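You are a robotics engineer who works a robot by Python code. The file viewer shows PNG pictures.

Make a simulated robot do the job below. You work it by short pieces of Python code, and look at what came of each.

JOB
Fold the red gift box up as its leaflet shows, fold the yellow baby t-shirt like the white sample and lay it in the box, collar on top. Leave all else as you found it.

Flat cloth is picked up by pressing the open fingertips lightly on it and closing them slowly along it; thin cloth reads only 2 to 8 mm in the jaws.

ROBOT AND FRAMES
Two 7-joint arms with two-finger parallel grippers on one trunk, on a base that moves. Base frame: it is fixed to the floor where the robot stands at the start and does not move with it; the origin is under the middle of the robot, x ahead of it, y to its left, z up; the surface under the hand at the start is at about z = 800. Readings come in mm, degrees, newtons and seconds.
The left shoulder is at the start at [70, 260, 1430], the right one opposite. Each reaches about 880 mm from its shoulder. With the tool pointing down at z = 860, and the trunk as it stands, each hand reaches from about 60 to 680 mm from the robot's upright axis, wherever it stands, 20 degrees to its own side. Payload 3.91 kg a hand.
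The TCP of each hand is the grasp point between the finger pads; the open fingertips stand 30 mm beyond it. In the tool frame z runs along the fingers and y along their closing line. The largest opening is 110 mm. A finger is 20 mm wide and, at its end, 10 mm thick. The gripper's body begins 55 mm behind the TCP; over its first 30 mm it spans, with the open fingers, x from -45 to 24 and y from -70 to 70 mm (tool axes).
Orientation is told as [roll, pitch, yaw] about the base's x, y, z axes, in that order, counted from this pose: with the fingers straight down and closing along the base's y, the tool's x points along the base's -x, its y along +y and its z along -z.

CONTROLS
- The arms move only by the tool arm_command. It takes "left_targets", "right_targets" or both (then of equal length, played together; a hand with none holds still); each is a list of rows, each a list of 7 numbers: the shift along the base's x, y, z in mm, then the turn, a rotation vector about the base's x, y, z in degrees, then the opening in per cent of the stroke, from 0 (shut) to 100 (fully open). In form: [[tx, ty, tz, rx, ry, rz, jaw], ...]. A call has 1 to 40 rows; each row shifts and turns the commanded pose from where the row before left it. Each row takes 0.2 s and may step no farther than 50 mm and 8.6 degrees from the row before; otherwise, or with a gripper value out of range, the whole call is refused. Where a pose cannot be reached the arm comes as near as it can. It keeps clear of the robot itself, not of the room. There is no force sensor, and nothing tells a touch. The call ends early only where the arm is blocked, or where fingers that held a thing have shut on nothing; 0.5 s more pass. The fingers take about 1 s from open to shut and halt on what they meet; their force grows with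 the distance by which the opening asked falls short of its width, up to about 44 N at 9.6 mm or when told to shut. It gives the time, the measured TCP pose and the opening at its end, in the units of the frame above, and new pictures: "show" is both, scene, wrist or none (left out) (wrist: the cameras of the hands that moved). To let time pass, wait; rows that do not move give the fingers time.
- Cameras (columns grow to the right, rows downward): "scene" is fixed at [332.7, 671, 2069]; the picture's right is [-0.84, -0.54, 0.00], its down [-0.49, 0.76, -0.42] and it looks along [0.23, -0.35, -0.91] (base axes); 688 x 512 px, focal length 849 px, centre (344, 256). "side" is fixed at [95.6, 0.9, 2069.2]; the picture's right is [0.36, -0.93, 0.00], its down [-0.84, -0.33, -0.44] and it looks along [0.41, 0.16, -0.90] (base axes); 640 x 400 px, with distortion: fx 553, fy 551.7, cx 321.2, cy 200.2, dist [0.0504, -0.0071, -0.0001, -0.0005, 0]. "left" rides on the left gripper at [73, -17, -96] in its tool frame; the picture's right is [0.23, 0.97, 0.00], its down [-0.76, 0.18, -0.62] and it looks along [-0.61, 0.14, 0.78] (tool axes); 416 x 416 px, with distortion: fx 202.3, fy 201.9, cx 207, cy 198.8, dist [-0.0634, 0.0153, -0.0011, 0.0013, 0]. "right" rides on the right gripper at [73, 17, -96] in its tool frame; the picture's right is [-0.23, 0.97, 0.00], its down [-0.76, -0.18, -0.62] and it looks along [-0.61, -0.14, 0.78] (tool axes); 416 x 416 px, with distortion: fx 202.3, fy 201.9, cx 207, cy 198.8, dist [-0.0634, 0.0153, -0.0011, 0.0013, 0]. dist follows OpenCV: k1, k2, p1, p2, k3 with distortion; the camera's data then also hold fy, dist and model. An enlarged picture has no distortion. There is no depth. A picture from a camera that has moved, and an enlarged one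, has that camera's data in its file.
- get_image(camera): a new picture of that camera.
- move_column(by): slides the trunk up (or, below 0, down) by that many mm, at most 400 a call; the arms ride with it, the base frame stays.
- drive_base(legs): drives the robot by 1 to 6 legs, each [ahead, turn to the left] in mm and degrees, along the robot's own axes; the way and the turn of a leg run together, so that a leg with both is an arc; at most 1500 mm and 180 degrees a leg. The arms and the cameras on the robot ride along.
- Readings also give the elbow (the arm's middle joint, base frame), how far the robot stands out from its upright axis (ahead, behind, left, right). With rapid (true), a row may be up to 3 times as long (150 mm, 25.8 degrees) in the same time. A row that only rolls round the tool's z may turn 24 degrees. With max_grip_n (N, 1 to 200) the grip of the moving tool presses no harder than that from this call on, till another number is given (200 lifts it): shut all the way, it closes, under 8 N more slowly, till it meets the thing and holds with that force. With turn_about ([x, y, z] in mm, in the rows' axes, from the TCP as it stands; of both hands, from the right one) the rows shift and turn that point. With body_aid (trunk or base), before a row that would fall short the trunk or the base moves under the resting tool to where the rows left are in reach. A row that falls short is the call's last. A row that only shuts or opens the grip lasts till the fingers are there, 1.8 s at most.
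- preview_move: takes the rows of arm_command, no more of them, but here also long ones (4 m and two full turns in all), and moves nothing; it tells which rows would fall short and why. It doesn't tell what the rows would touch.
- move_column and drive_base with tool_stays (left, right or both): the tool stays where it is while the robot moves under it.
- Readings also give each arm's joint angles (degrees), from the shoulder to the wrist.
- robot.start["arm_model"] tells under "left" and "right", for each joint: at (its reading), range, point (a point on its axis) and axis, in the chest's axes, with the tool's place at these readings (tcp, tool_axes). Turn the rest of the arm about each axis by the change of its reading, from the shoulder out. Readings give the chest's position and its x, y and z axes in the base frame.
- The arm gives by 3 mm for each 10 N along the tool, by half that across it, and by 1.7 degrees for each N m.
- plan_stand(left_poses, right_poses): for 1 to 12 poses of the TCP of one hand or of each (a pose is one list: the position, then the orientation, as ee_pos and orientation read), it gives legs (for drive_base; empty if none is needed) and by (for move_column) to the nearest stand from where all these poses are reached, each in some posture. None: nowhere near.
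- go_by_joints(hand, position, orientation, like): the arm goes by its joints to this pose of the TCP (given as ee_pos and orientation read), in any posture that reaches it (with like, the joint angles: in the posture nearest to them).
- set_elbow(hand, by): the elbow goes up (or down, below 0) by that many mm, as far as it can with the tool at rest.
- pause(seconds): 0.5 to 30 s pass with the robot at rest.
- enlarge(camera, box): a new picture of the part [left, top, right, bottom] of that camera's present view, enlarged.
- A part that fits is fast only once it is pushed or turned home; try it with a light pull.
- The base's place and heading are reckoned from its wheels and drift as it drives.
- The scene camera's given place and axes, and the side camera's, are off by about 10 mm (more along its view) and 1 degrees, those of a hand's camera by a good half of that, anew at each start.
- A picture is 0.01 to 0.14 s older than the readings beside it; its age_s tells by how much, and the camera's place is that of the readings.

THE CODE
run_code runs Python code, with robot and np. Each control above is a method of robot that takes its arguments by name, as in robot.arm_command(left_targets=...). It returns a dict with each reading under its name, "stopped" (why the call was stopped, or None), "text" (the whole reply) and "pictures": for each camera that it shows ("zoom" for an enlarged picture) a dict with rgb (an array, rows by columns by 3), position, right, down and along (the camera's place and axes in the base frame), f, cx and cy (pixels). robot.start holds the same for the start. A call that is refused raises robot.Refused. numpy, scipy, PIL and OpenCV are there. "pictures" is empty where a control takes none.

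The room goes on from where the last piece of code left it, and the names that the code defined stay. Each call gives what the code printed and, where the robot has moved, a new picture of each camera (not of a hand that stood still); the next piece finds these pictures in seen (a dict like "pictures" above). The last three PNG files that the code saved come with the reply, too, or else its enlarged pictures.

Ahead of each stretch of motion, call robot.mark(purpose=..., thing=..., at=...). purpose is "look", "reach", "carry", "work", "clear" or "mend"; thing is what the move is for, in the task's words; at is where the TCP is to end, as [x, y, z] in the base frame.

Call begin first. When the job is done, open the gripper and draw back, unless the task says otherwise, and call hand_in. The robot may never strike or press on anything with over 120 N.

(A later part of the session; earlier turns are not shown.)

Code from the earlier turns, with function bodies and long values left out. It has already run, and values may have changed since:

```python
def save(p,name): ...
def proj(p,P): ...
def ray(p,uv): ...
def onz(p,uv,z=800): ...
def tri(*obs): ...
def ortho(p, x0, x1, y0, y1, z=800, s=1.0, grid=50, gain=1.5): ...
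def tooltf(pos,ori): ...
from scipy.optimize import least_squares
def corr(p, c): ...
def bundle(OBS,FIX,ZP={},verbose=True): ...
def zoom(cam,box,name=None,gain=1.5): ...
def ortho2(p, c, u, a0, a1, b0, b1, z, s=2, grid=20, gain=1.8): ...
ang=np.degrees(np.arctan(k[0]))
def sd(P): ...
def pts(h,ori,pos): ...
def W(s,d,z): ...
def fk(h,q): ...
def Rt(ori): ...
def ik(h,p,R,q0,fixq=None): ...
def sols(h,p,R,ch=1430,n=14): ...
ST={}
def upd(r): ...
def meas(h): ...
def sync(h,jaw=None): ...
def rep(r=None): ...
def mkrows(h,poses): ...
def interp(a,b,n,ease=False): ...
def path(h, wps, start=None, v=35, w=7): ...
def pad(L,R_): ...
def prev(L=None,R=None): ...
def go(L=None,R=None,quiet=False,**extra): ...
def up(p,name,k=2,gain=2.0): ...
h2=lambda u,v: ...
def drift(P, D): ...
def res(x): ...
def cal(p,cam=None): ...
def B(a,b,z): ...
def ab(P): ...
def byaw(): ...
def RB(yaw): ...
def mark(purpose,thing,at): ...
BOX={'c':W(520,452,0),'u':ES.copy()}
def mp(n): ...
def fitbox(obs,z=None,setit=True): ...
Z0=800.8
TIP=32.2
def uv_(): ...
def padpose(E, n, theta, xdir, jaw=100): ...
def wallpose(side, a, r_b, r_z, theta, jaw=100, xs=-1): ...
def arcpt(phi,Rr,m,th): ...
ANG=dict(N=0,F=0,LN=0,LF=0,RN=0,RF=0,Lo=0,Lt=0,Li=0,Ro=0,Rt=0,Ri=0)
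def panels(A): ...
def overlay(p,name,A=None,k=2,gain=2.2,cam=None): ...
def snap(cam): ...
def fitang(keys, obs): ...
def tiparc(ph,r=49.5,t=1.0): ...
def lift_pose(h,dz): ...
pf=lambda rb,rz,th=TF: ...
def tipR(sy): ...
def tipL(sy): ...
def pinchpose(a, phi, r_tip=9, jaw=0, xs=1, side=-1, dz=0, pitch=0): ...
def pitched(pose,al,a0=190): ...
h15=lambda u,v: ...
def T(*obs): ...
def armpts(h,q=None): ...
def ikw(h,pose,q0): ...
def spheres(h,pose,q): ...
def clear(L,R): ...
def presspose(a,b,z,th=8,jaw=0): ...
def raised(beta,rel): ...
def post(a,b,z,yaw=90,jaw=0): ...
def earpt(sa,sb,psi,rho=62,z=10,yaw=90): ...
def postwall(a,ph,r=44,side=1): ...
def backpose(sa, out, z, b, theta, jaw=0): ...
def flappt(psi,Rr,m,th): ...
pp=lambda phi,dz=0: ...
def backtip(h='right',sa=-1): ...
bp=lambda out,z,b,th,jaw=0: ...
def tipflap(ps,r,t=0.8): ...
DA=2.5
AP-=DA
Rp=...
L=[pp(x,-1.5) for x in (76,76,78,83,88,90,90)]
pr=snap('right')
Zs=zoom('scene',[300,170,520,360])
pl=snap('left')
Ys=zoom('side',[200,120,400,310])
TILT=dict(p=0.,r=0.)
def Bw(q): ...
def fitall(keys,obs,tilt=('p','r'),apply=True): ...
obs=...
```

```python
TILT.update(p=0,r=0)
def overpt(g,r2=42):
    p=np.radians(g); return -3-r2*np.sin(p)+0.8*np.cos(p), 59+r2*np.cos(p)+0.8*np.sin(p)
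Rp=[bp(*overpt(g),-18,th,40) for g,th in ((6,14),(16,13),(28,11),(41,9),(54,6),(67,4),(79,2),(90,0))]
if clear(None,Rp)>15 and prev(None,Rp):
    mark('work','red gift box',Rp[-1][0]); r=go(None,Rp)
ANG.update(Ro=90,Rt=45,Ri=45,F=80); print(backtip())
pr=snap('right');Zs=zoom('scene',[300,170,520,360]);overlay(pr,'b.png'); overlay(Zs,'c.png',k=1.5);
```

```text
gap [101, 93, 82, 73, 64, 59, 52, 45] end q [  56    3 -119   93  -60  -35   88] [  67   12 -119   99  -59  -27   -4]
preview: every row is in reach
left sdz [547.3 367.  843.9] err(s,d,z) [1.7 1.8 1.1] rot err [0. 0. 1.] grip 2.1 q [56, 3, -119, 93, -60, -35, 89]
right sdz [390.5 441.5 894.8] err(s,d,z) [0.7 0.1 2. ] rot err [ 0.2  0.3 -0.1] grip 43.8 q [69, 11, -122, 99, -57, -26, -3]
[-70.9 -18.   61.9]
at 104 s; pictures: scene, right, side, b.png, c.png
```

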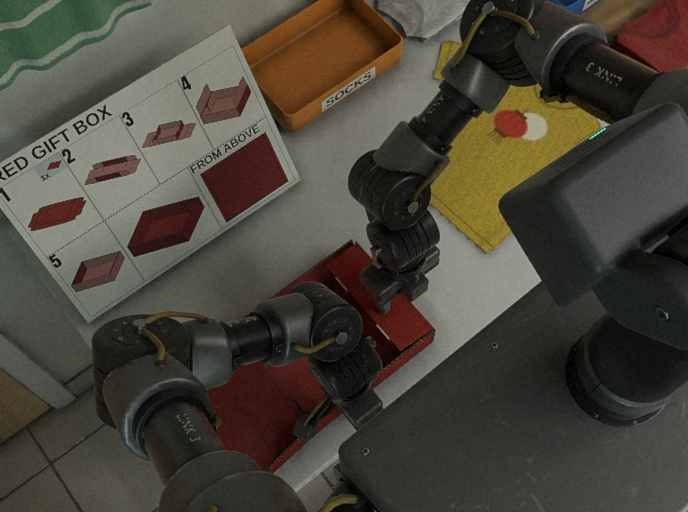

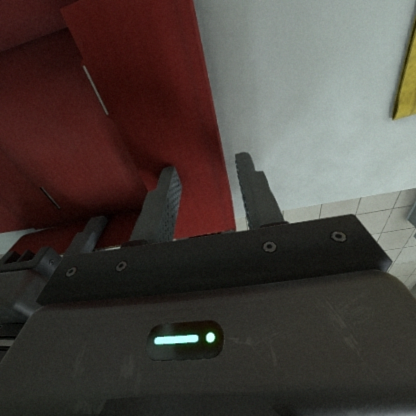

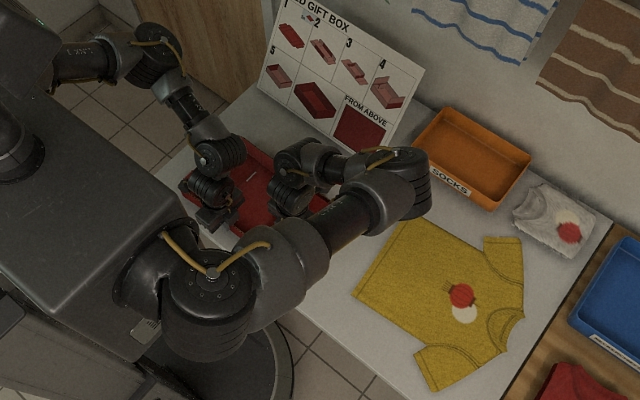

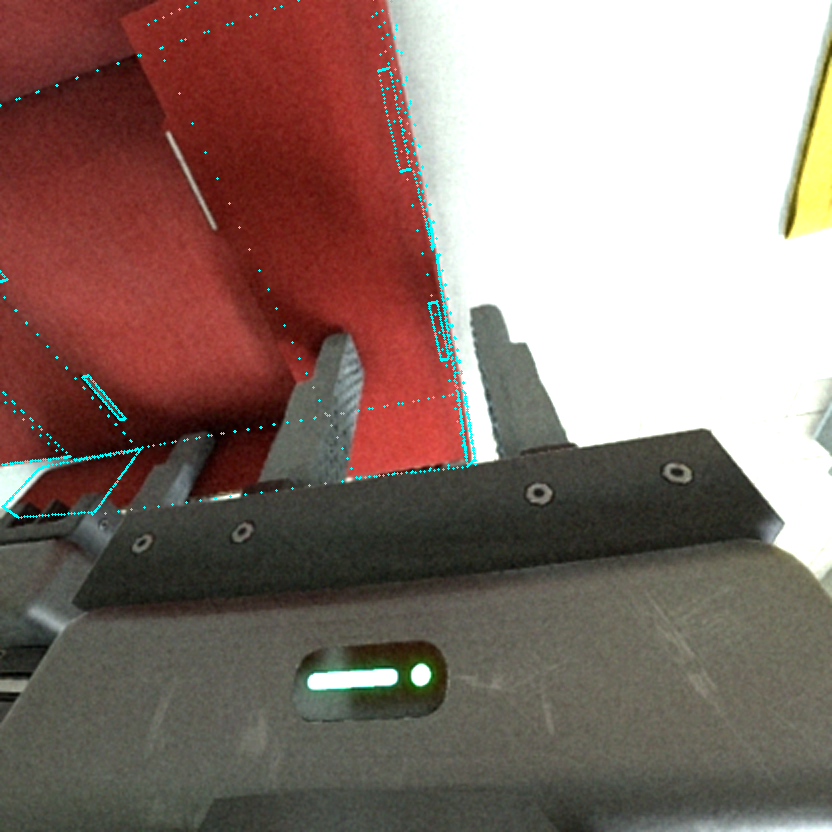

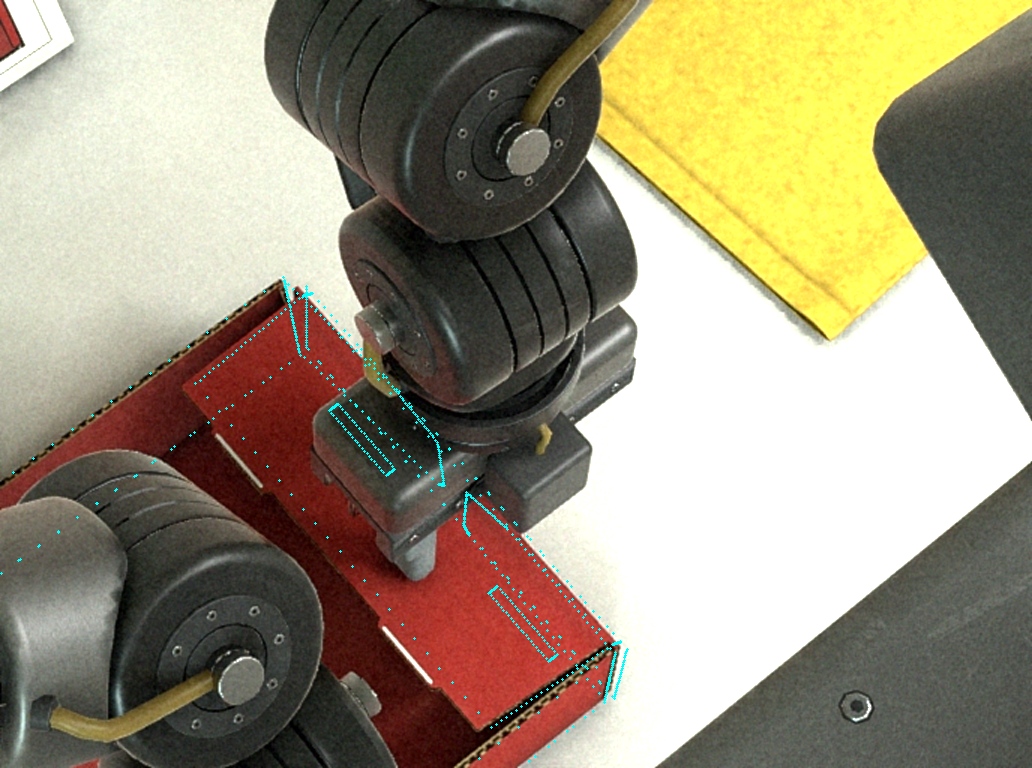

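```python
Rp=[bp(-47,54,-17,0,40),bp(-49,45,-15,0,40),bp(-50.5,35,-13,0,40),bp(-51,27,-12,0,40)]
if clear(None,Rp)>15:
    mark('work','red gift box',Rp[-1][0]); r=go(None,Rp)
ANG.update(Ro=90,Rt=67,Ri=67,F=86); print(backtip())
pr=snap('right');Zs=zoom('scene',[300,170,520,360]);overlay(pr,'b.png'); overlay(Zs,'c.png',k=1.5);Ys=zoom('side',[230,150,380,290],'a.png',2.5)
```

```text
gap [41, 37, 33, 31] end q [  56    3 -119   93  -60  -35   88] [  65   10 -122   91  -54  -26   -9]
left sdz [546.6 366.8 843.8] err(s,d,z) [1.  1.5 1. ] rot err [-0.2 -0.   0.9] grip 2.1 q [56, 3, -120, 93, -60, -35, 89]
right sdz [398.4 447.4 862. ] err(s,d,z) [2.5 0.1 2. ] rot err [-0.1  0.3 -0. ] grip 44.1 q [66, 9, -122, 92, -54, -25, -8]
[-63.  -12.   28.9]
at 105 s; pictures: scene, right, side, b.png, c.png, a.png
```

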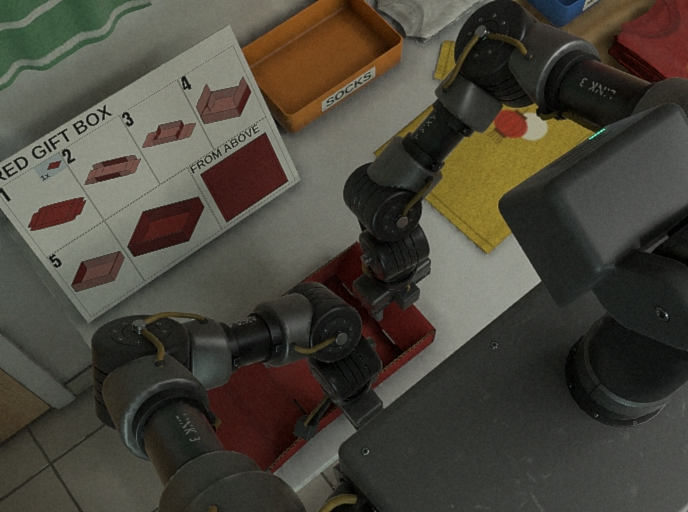

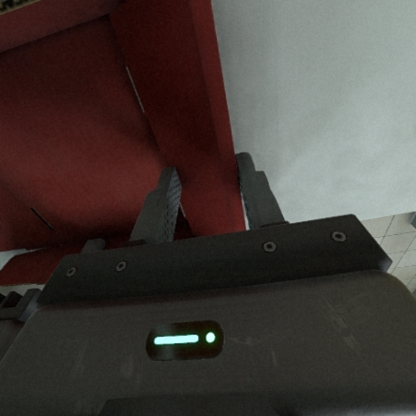

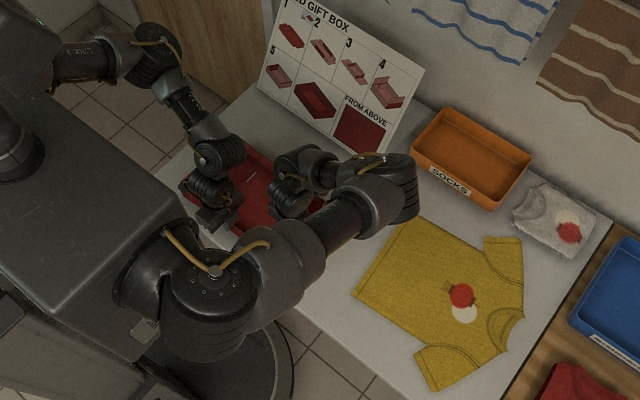

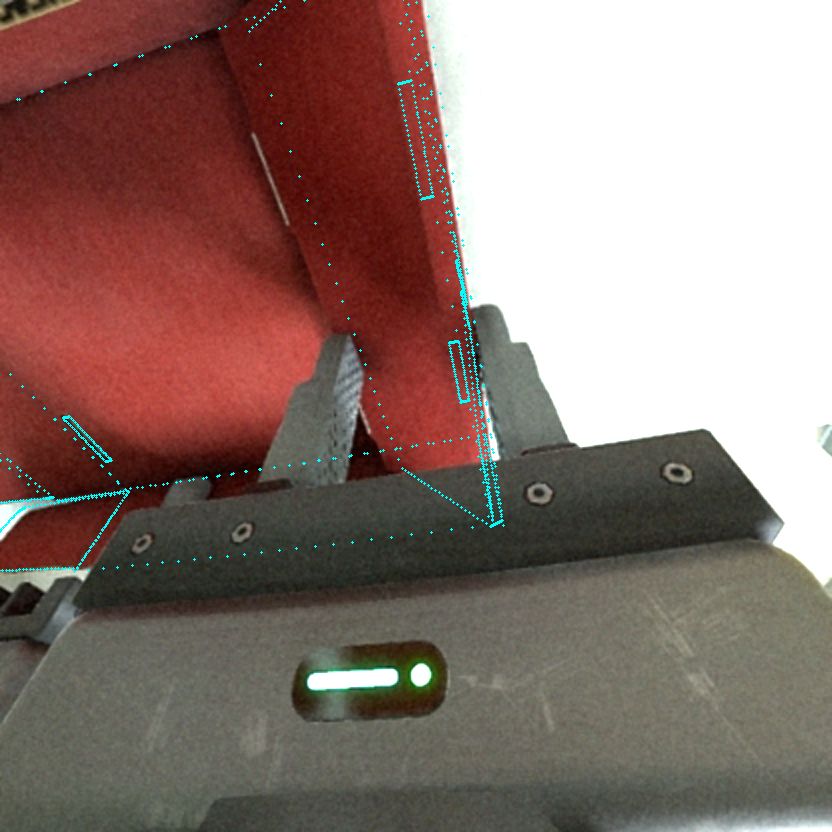

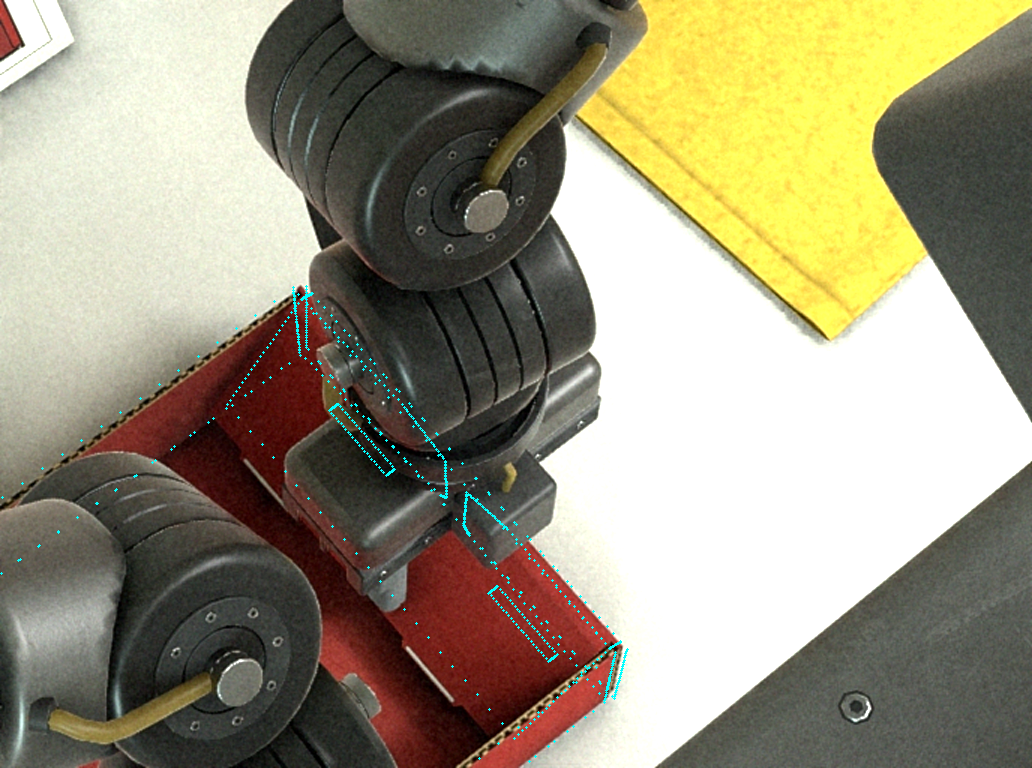

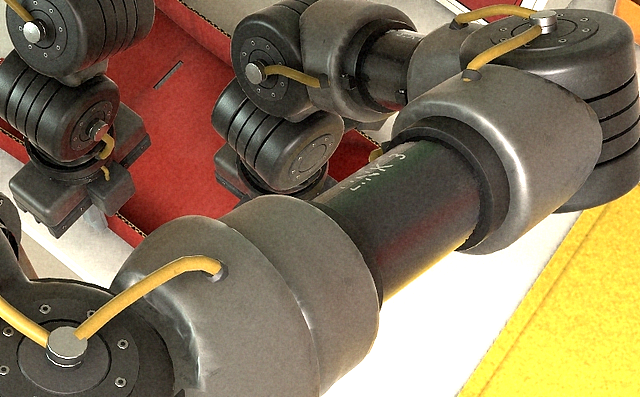

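```python
def endpinch(sa,out,z,b,jaw): # TCP 'out' from the end crease
    q=backpose(sa,0,0,b,0,0); return [B(sa*(116.5+out),b,Z0+z+TIP),q[1],jaw]
Rp=[endpinch(-1,1.5-j*0.55,z,-10,j) for j,z in ((32,24),(24,21),(17,19),(12,18))]+[endpinch(-1,-3.3,17,-10,5),endpinch(-1,-3.3,16,-10,0),endpinch(-1,-3.3,16,-10,0)]
mark('work','red gift box',Rp[-1][0]); r=go(None,Rp,max_grip_n=40)
ANG.update(Ro=90,Rt=90,Ri=90,F=90,RN=90,RF=90); print(backtip())
pr=snap('right');Zs=zoom('scene',[320,210,460,360]);overlay(pr,'b.png'); up(Zs,'c.png',1.5,3);q=zoom('right',[130,0,290,200]); up(q,'a.png',2,4)
```

```text
left sdz [547.2 366.4 843.7] err(s,d,z) [1.6 1.1 0.9] rot err [-0.3 -0.1  1. ] grip 2.1 q [56, 3, -120, 93, -60, -35, 89]
right sdz [385.7 448.8 857.8] err(s,d,z) [ 5.5 -0.5  8.8] rot err [ 1.6 -0.3  0.1] grip 18.9 q [65, 12, -123, 92, -51, -25, -12]
[-87.3 -10.7  25.4]
at 107 s; pictures: scene, right, side, b.png, c.png, a.png
```

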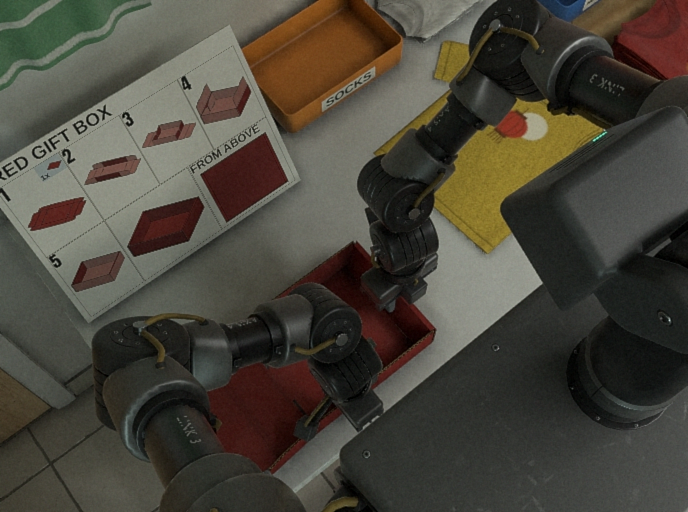

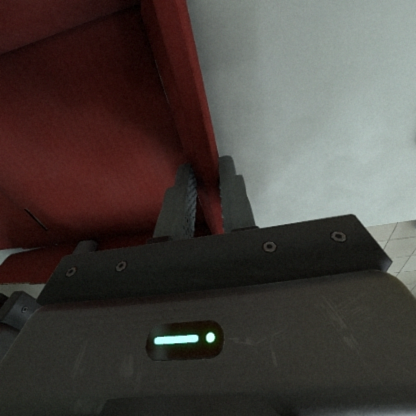

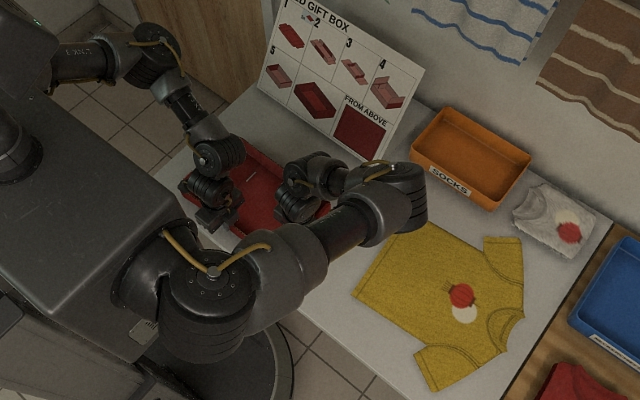

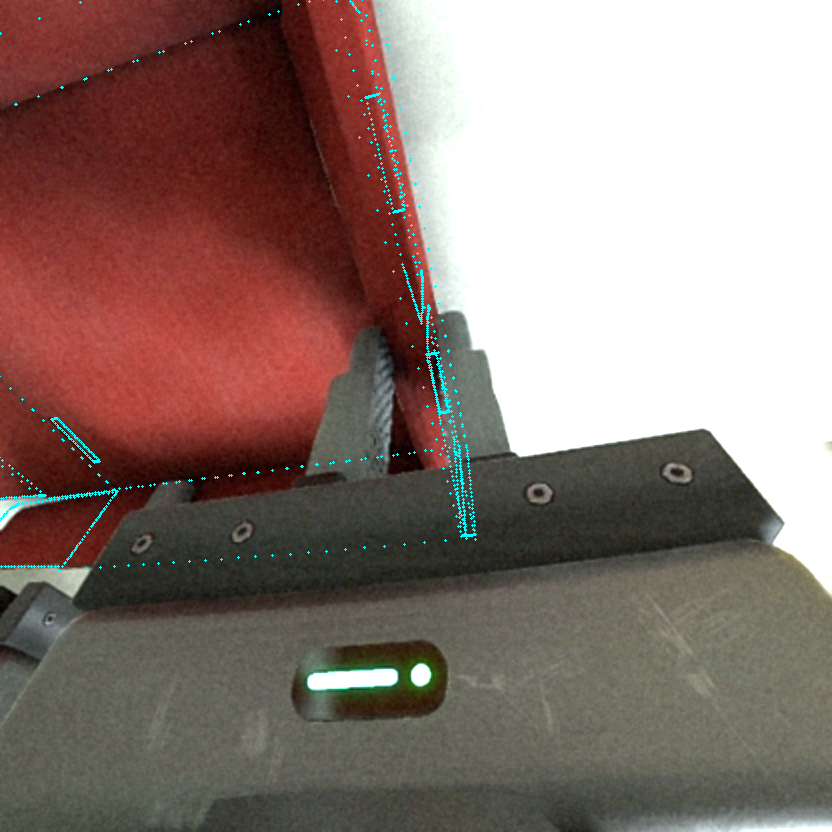

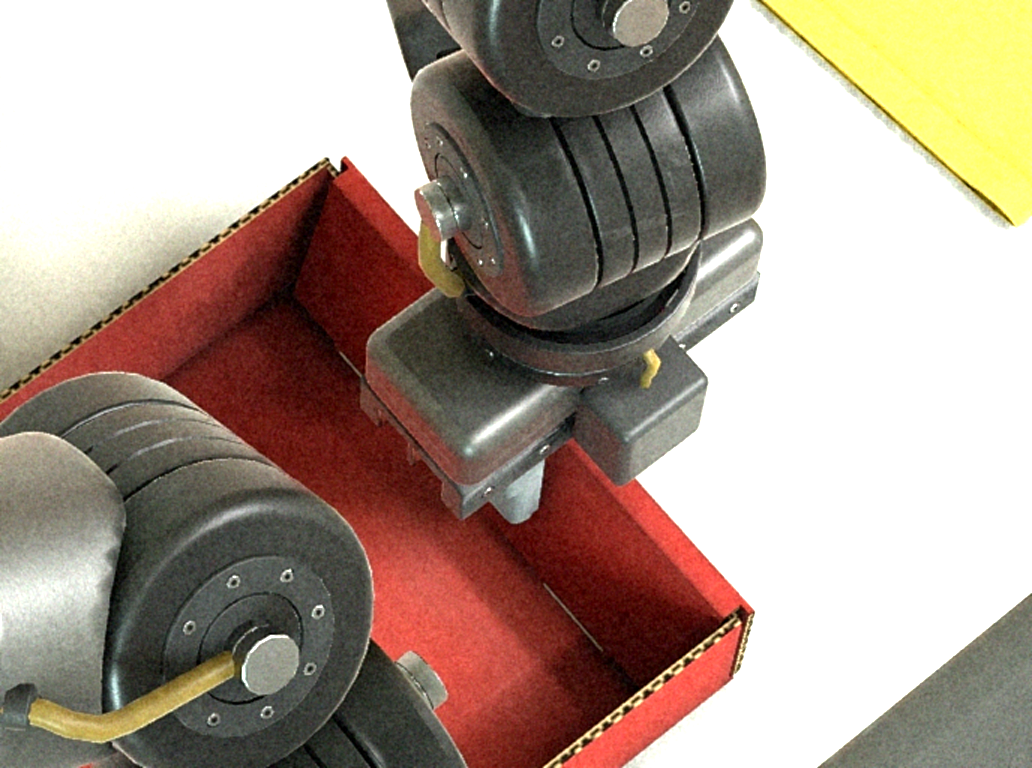

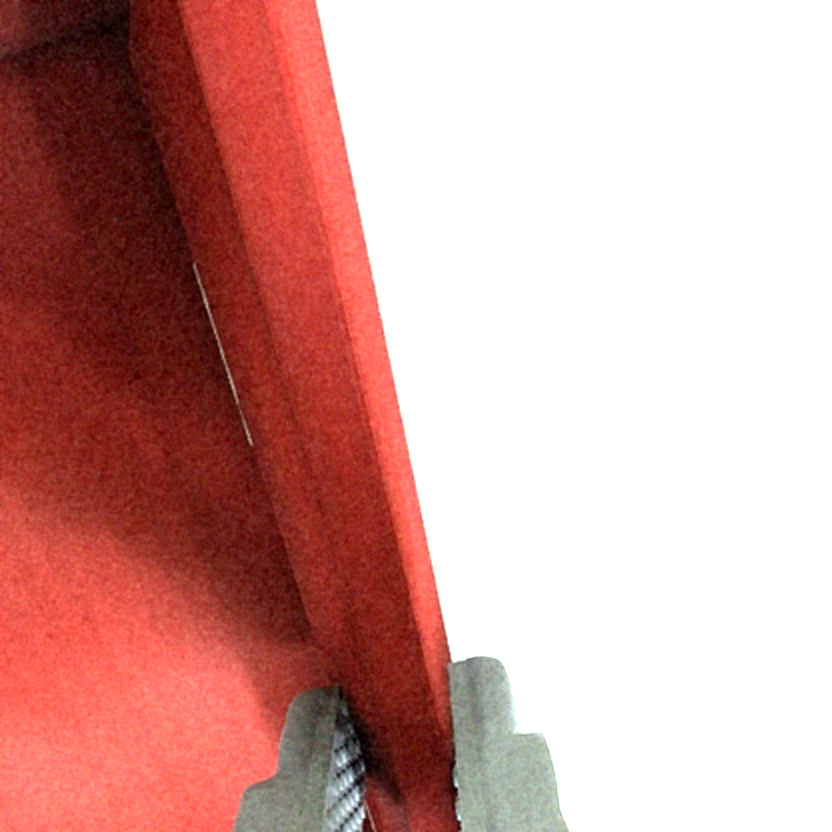

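```python
Rp=[endpinch(-1,-4,22,-10,0),endpinch(-1,-4,26.5,-10,0),endpinch(-1,-4,26.5,-10,0)]
mark('work','red gift box',Rp[-1][0]); r=go(None,Rp)
print(backtip())
pr=snap('right');Zs=zoom('scene',[320,210,460,360]);overlay(pr,'b.png'); up(Zs,'c.png',1.5,3);q=zoom('right',[130,0,290,200]); up(q,'a.png',2,4)
```

```text
left sdz [545.2 367.2 844.3] err(s,d,z) [-0.3  2.   1.5] rot err [-0.8  0.2  0.8] grip 2.1 q [57, 3, -119, 93, -60, -35, 88]
right sdz [383.1 448.8 860.2] err(s,d,z) [ 2.3 -0.6  0.7] rot err [ 1.2 -0.2 -0.1] grip 18.3 q [65, 12, -123, 93, -52, -25, -11]
[-90.4 -10.6  27.6]
at 108 s; pictures: scene, side, b.png, c.png, a.png
```

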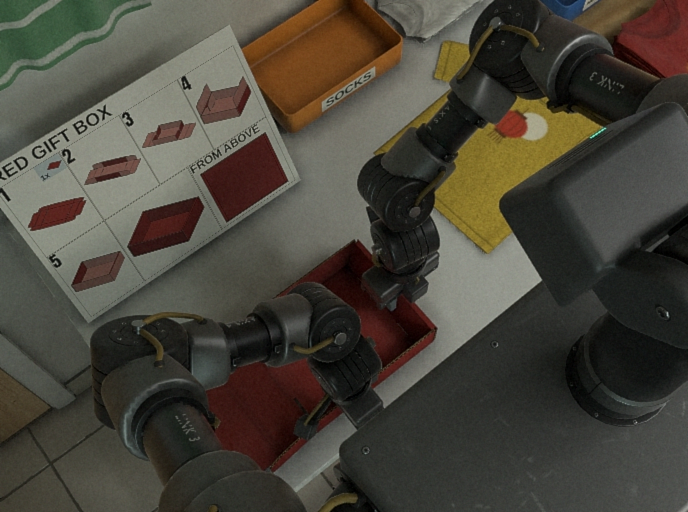

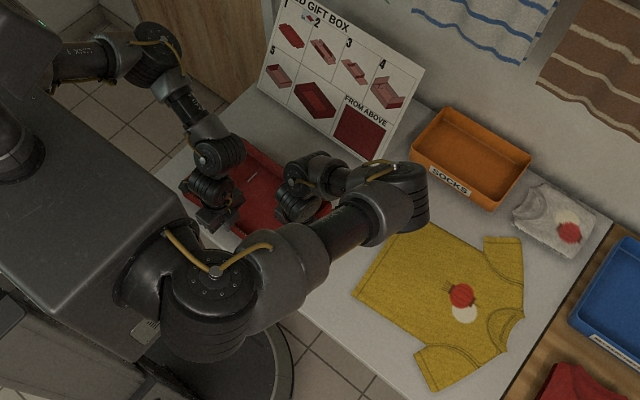

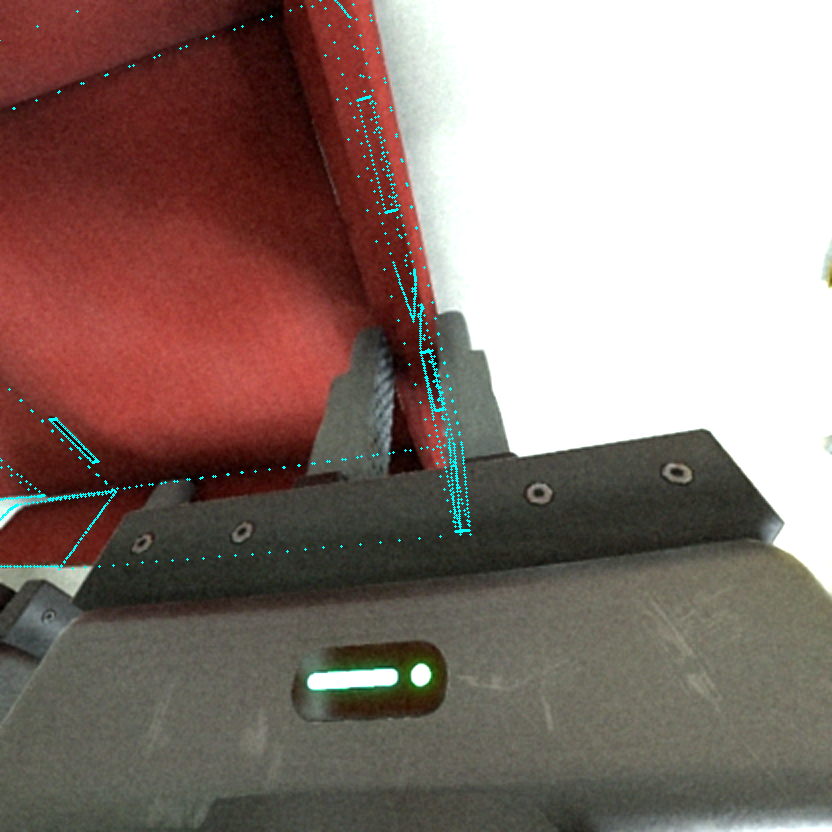

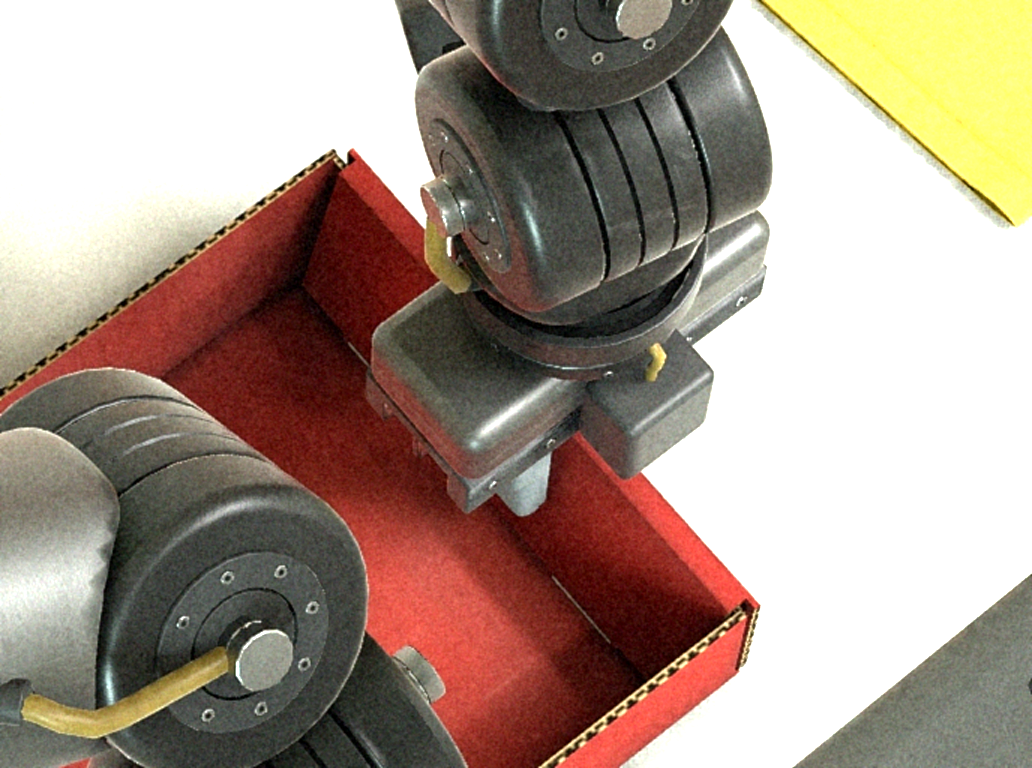

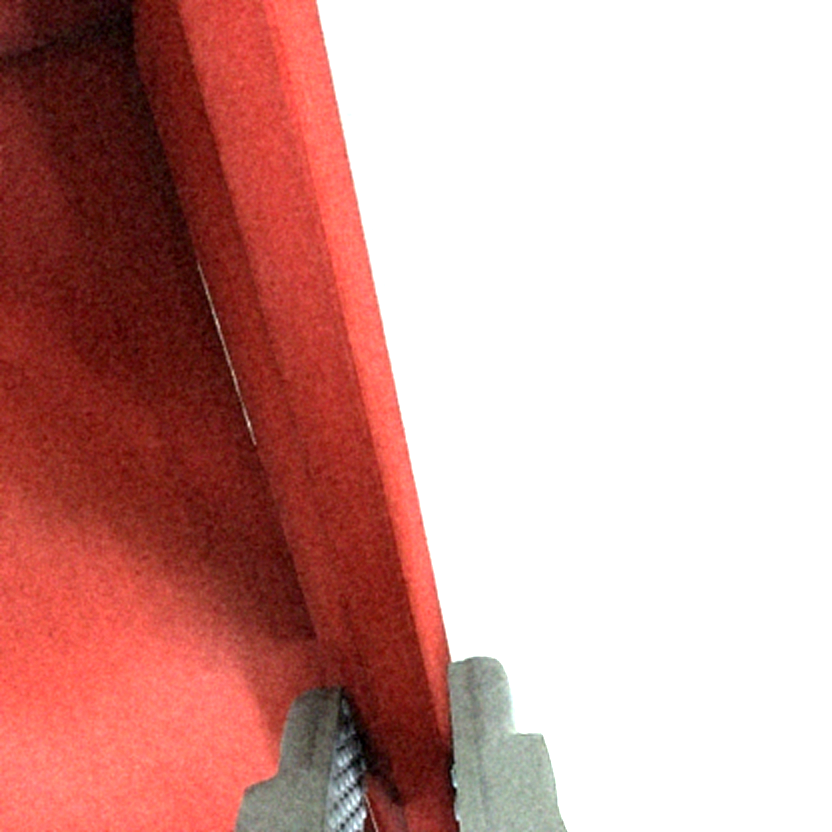

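```python
Za=zoom('scene',[335,228,395,288]); up(Za,'a.png',1.5,3.5)
Zb=zoom('scene',[385,295,450,360]); up(Zb,'b.png',1.5,3.5)
Qa=zoom('right',[130,0,220,110]); up(Qa,'c.png',2,4)
def lineaz(*obs):
    A=[];bb=[]
    u,v=uv_()
    for p,uv in obs:
        o,d=ray(cal(p),np.array(uv,float)); o2=np.array([(o-BOX['c'])@u,o[2]-Z0]); d2=np.array([d@u,d[2]]); n=np.array([d2[1],-d2[0]]); n/=np.linalg.norm(n); A.append(n); bb.append(n@o2)
    x=np.linalg.lstsq(np.array(A),np.array(bb),rcond=None)[0]; return x.round(1)
```

```text
at 108 s; pictures: a.png, b.png, c.png
```

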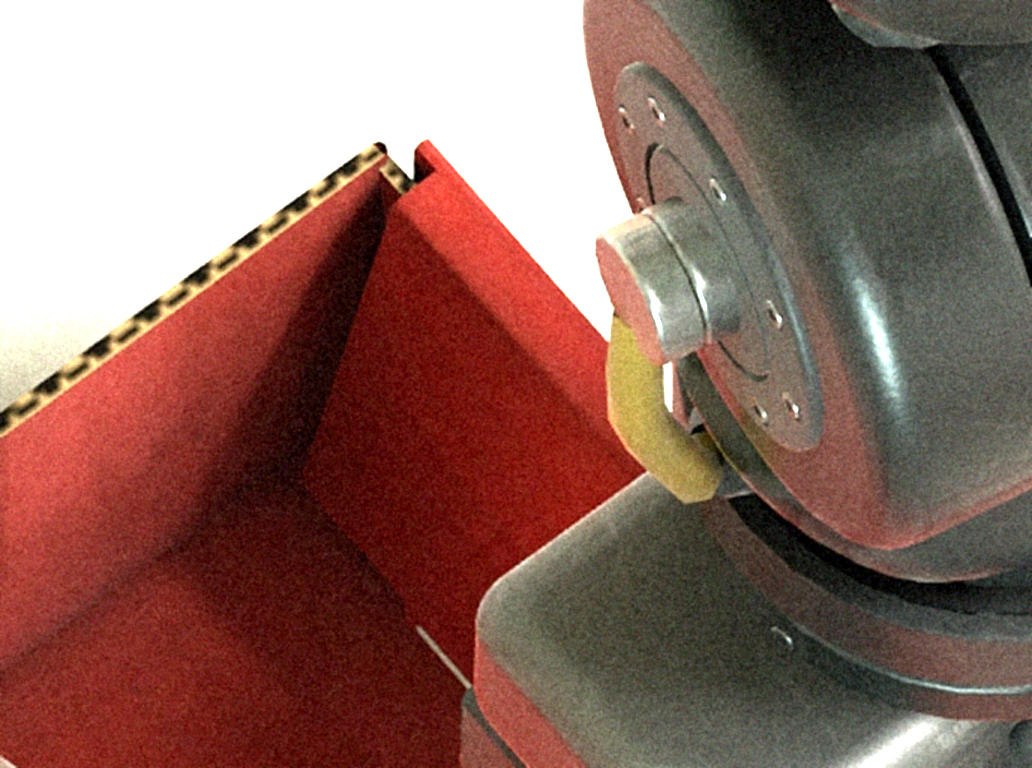

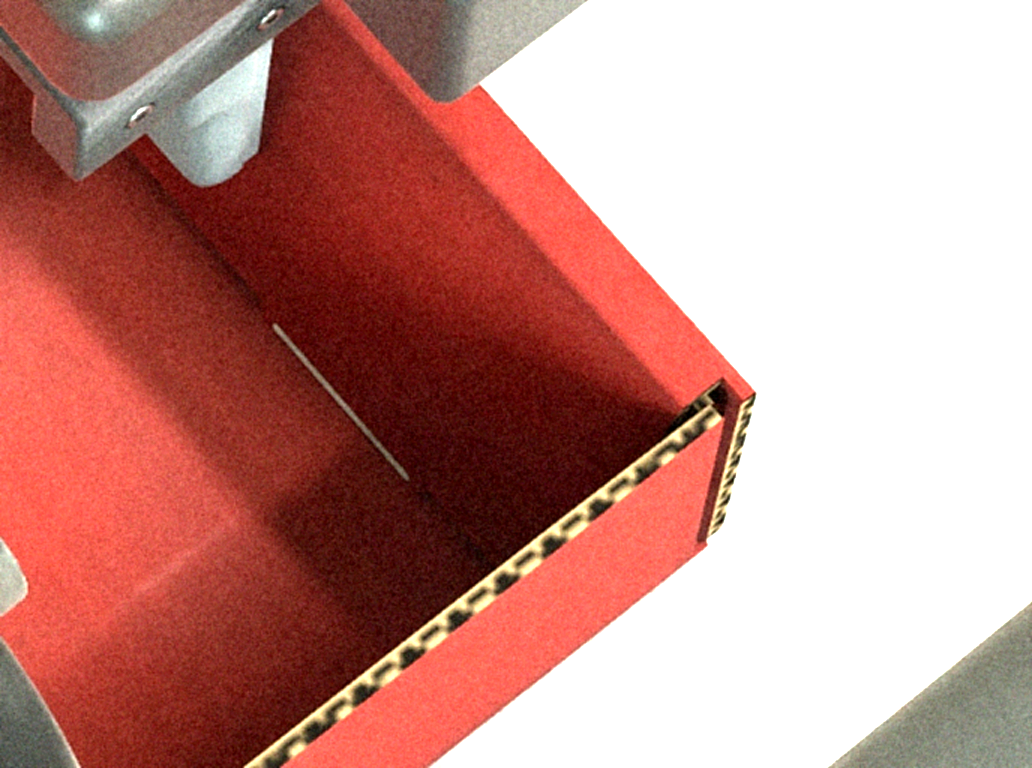

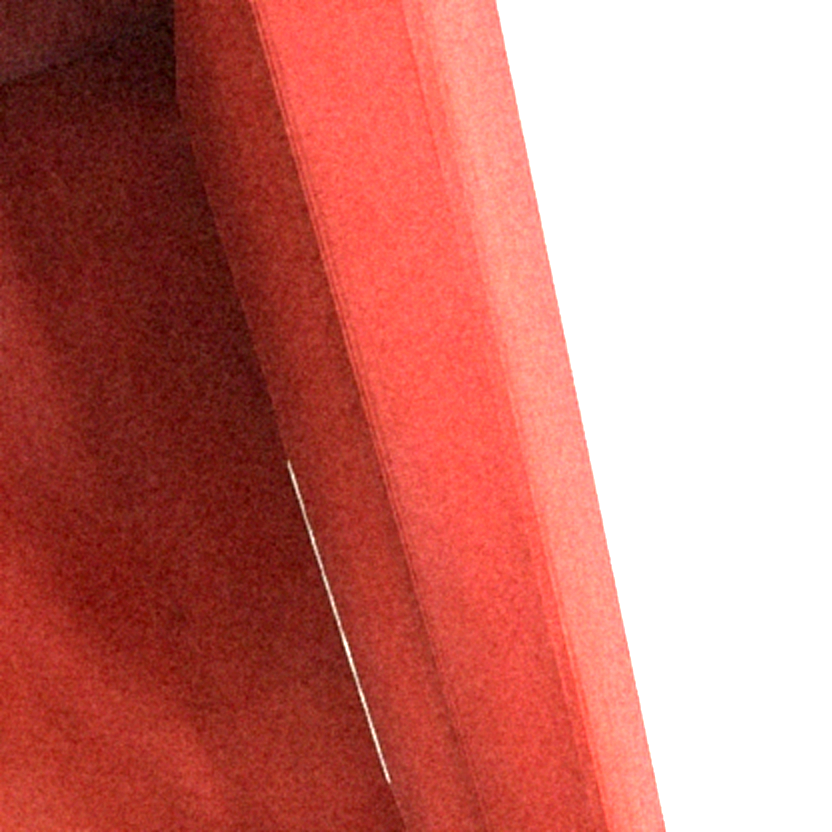

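```python
print('tab',lineaz((Qa,h2(292,470)),(Za,h15(440,652))),lineaz((Qa,h2(388,778)),(Zb,h15(340,400))))
print('strip inner edge',lineaz((Qa,h2(262,40)),(Za,h15(470,282))))
print('strip/outer edge',lineaz((Qa,h2(408,10)),(Za,h15(436,173))))
print('outermost',lineaz((Qa,h2(497,5)),(Za,h15(520,245))))
print('wall bottom',lineaz((Qa,h2(200,170)),(Za,h15(350,542))))
T((Qa,h2(178,100)),(Za,h15(303,478)))
p,R=meas('right'); w=ST['right_grip_width']/2
print([ (ab(p+R@[0,s*w,z])-[0,0,Z0]).tolist() for s in(1,-1) for z in (TIP,0)])
```

```text
tab [-91.3   4.2] [-91.5   4.8]
strip inner edge [-110.    59.9]
strip/outer edge [-117.2   55.7]
outermost [-121.3   48.4]
wall bottom [-91.7   4.9]
[-92.1  89.6   6.3] [array([1.2, 1.7]), array([-1.1, -0.7])]
[[-118.7, -10.7, 27.0], [-119.4, -10.6, 59.200000000000045], [-100.4, -10.6, 27.40000000000009], [-101.1, -10.5, 59.60000000000002]]
at 108 s; pictures: none, as the robot has not moved
```

```python
Rp=[endpinch(-1,2.5-j*0.55,z,-10,j) for j,z in ((22,25),(26,24),(28,17),(28,9),(28,3.5))]
Rp+=[endpinch(-1,2.5-j*0.55,3.5,-10,j) for j in (20,13)]+[endpinch(-1,-2.8,3.5,-10,0)]*3
mark('work','red gift box',Rp[-1][0]); r=go(None,Rp,max_grip_n=60)
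print(backtip())
pr=snap('right');Zs=zoom('scene',[320,210,460,360]);overlay(pr,'b.png'); up(Zs,'c.png',1.5,3);q=zoom('right',[130,0,290,200]); up(q,'a.png',2,4)
```

```text
left sdz [546.9 365.9 843.6] err(s,d,z) [1.4 0.7 0.8] rot err [-0.2  0.2  0.7] grip 2.1 q [56, 3, -120, 93, -60, -35, 88]
right sdz [380.5 449.7 839.3] err(s,d,z) [0.9 0.4 2.8] rot err [ 0.   0.1 -0.2] grip 8.4 q [63, 11, -123, 88, -50, -25, -13]
[-98.6  -9.6   6.3]
at 110 s; pictures: scene, right, side, b.png, c.png, a.png
```

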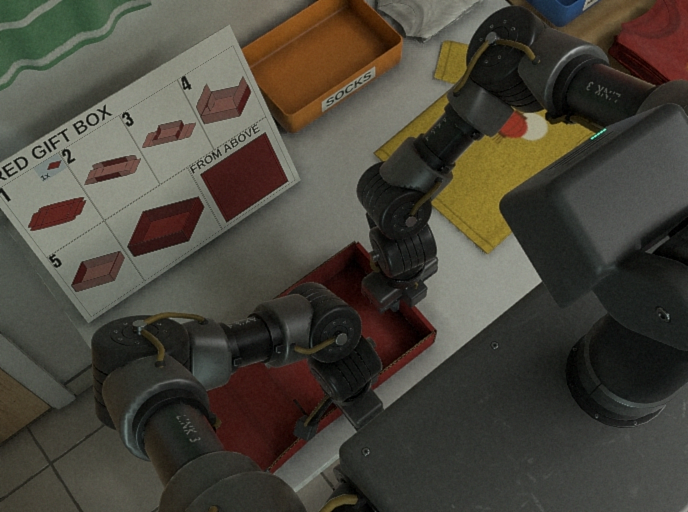

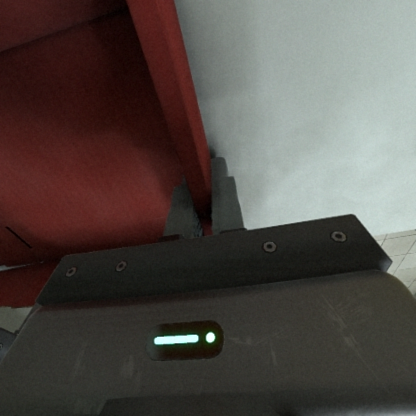

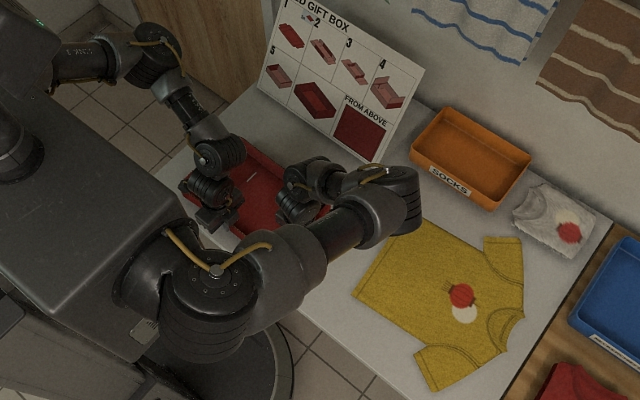

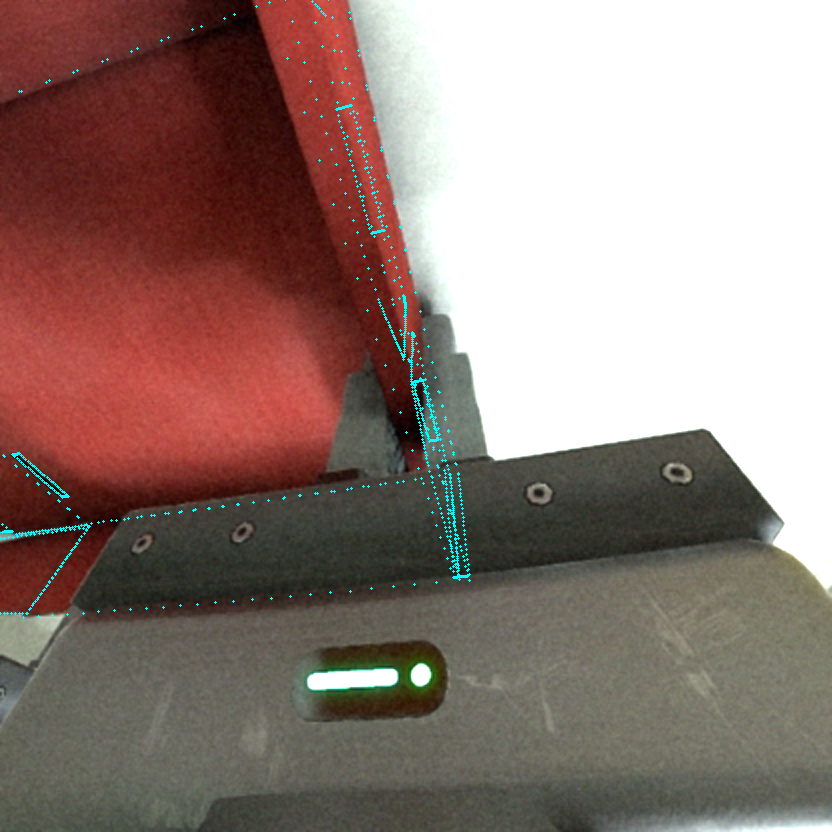

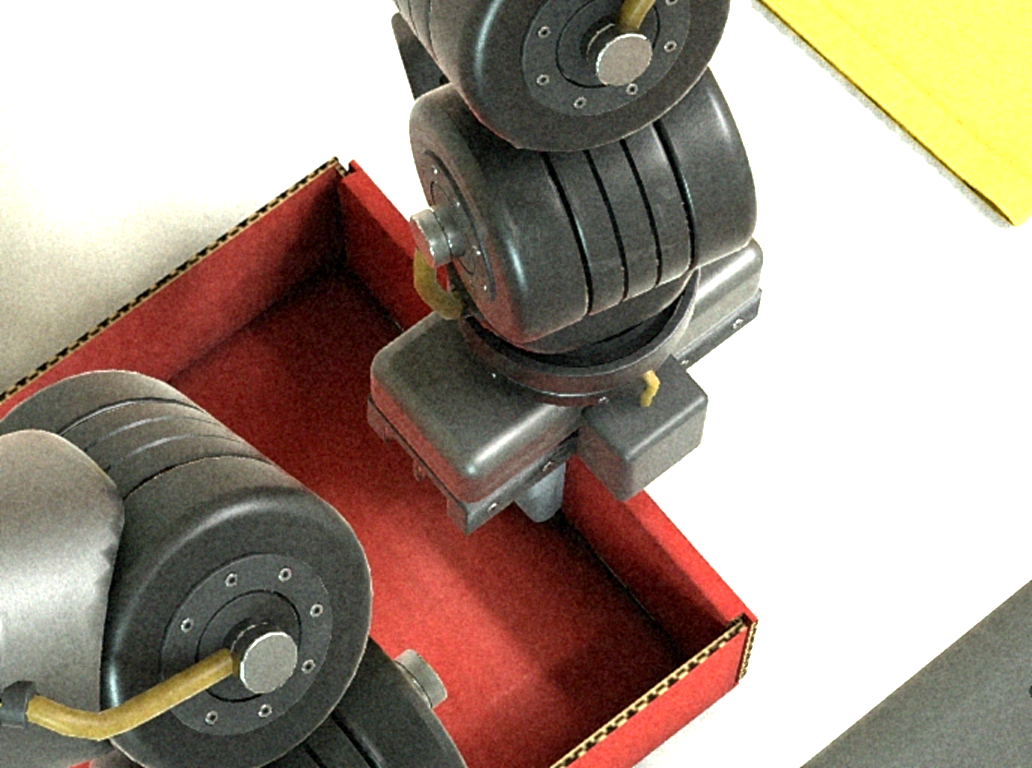

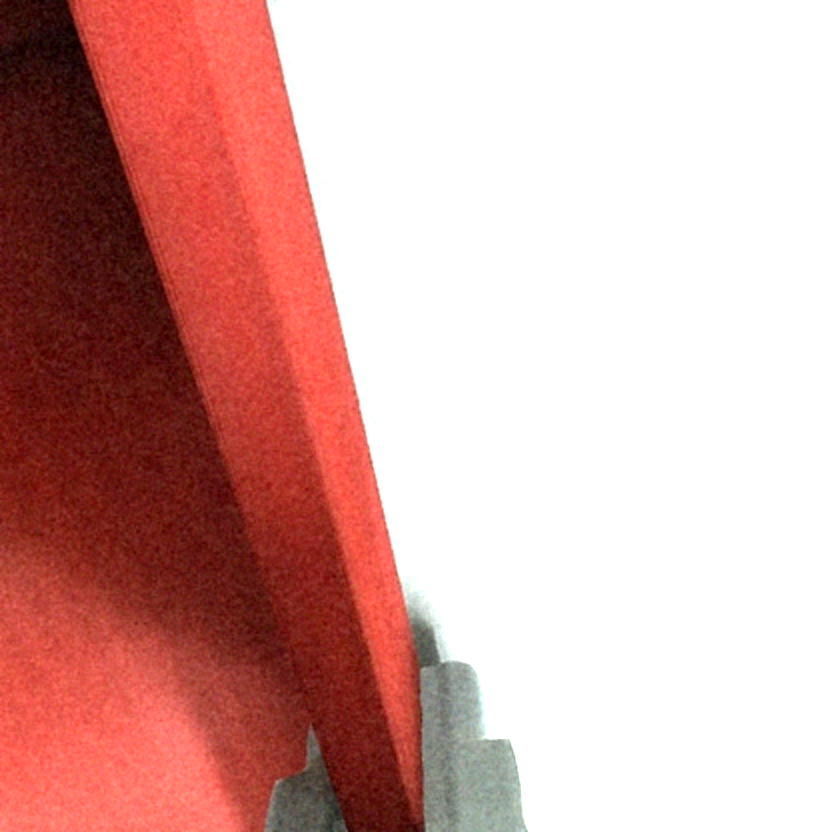

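```python
Za=zoom('scene',[335,228,395,288]); up(Za,'a.png',1.5,4.5)
Zb=zoom('scene',[385,295,450,360]); up(Zb,'b.png',1.5,4.5)
Zs=zoom('scene',[180,200,520,490]); overlay(Zs,'c.png',k=1.5);
```

```text
at 110 s; pictures: a.png, b.png, c.png
```

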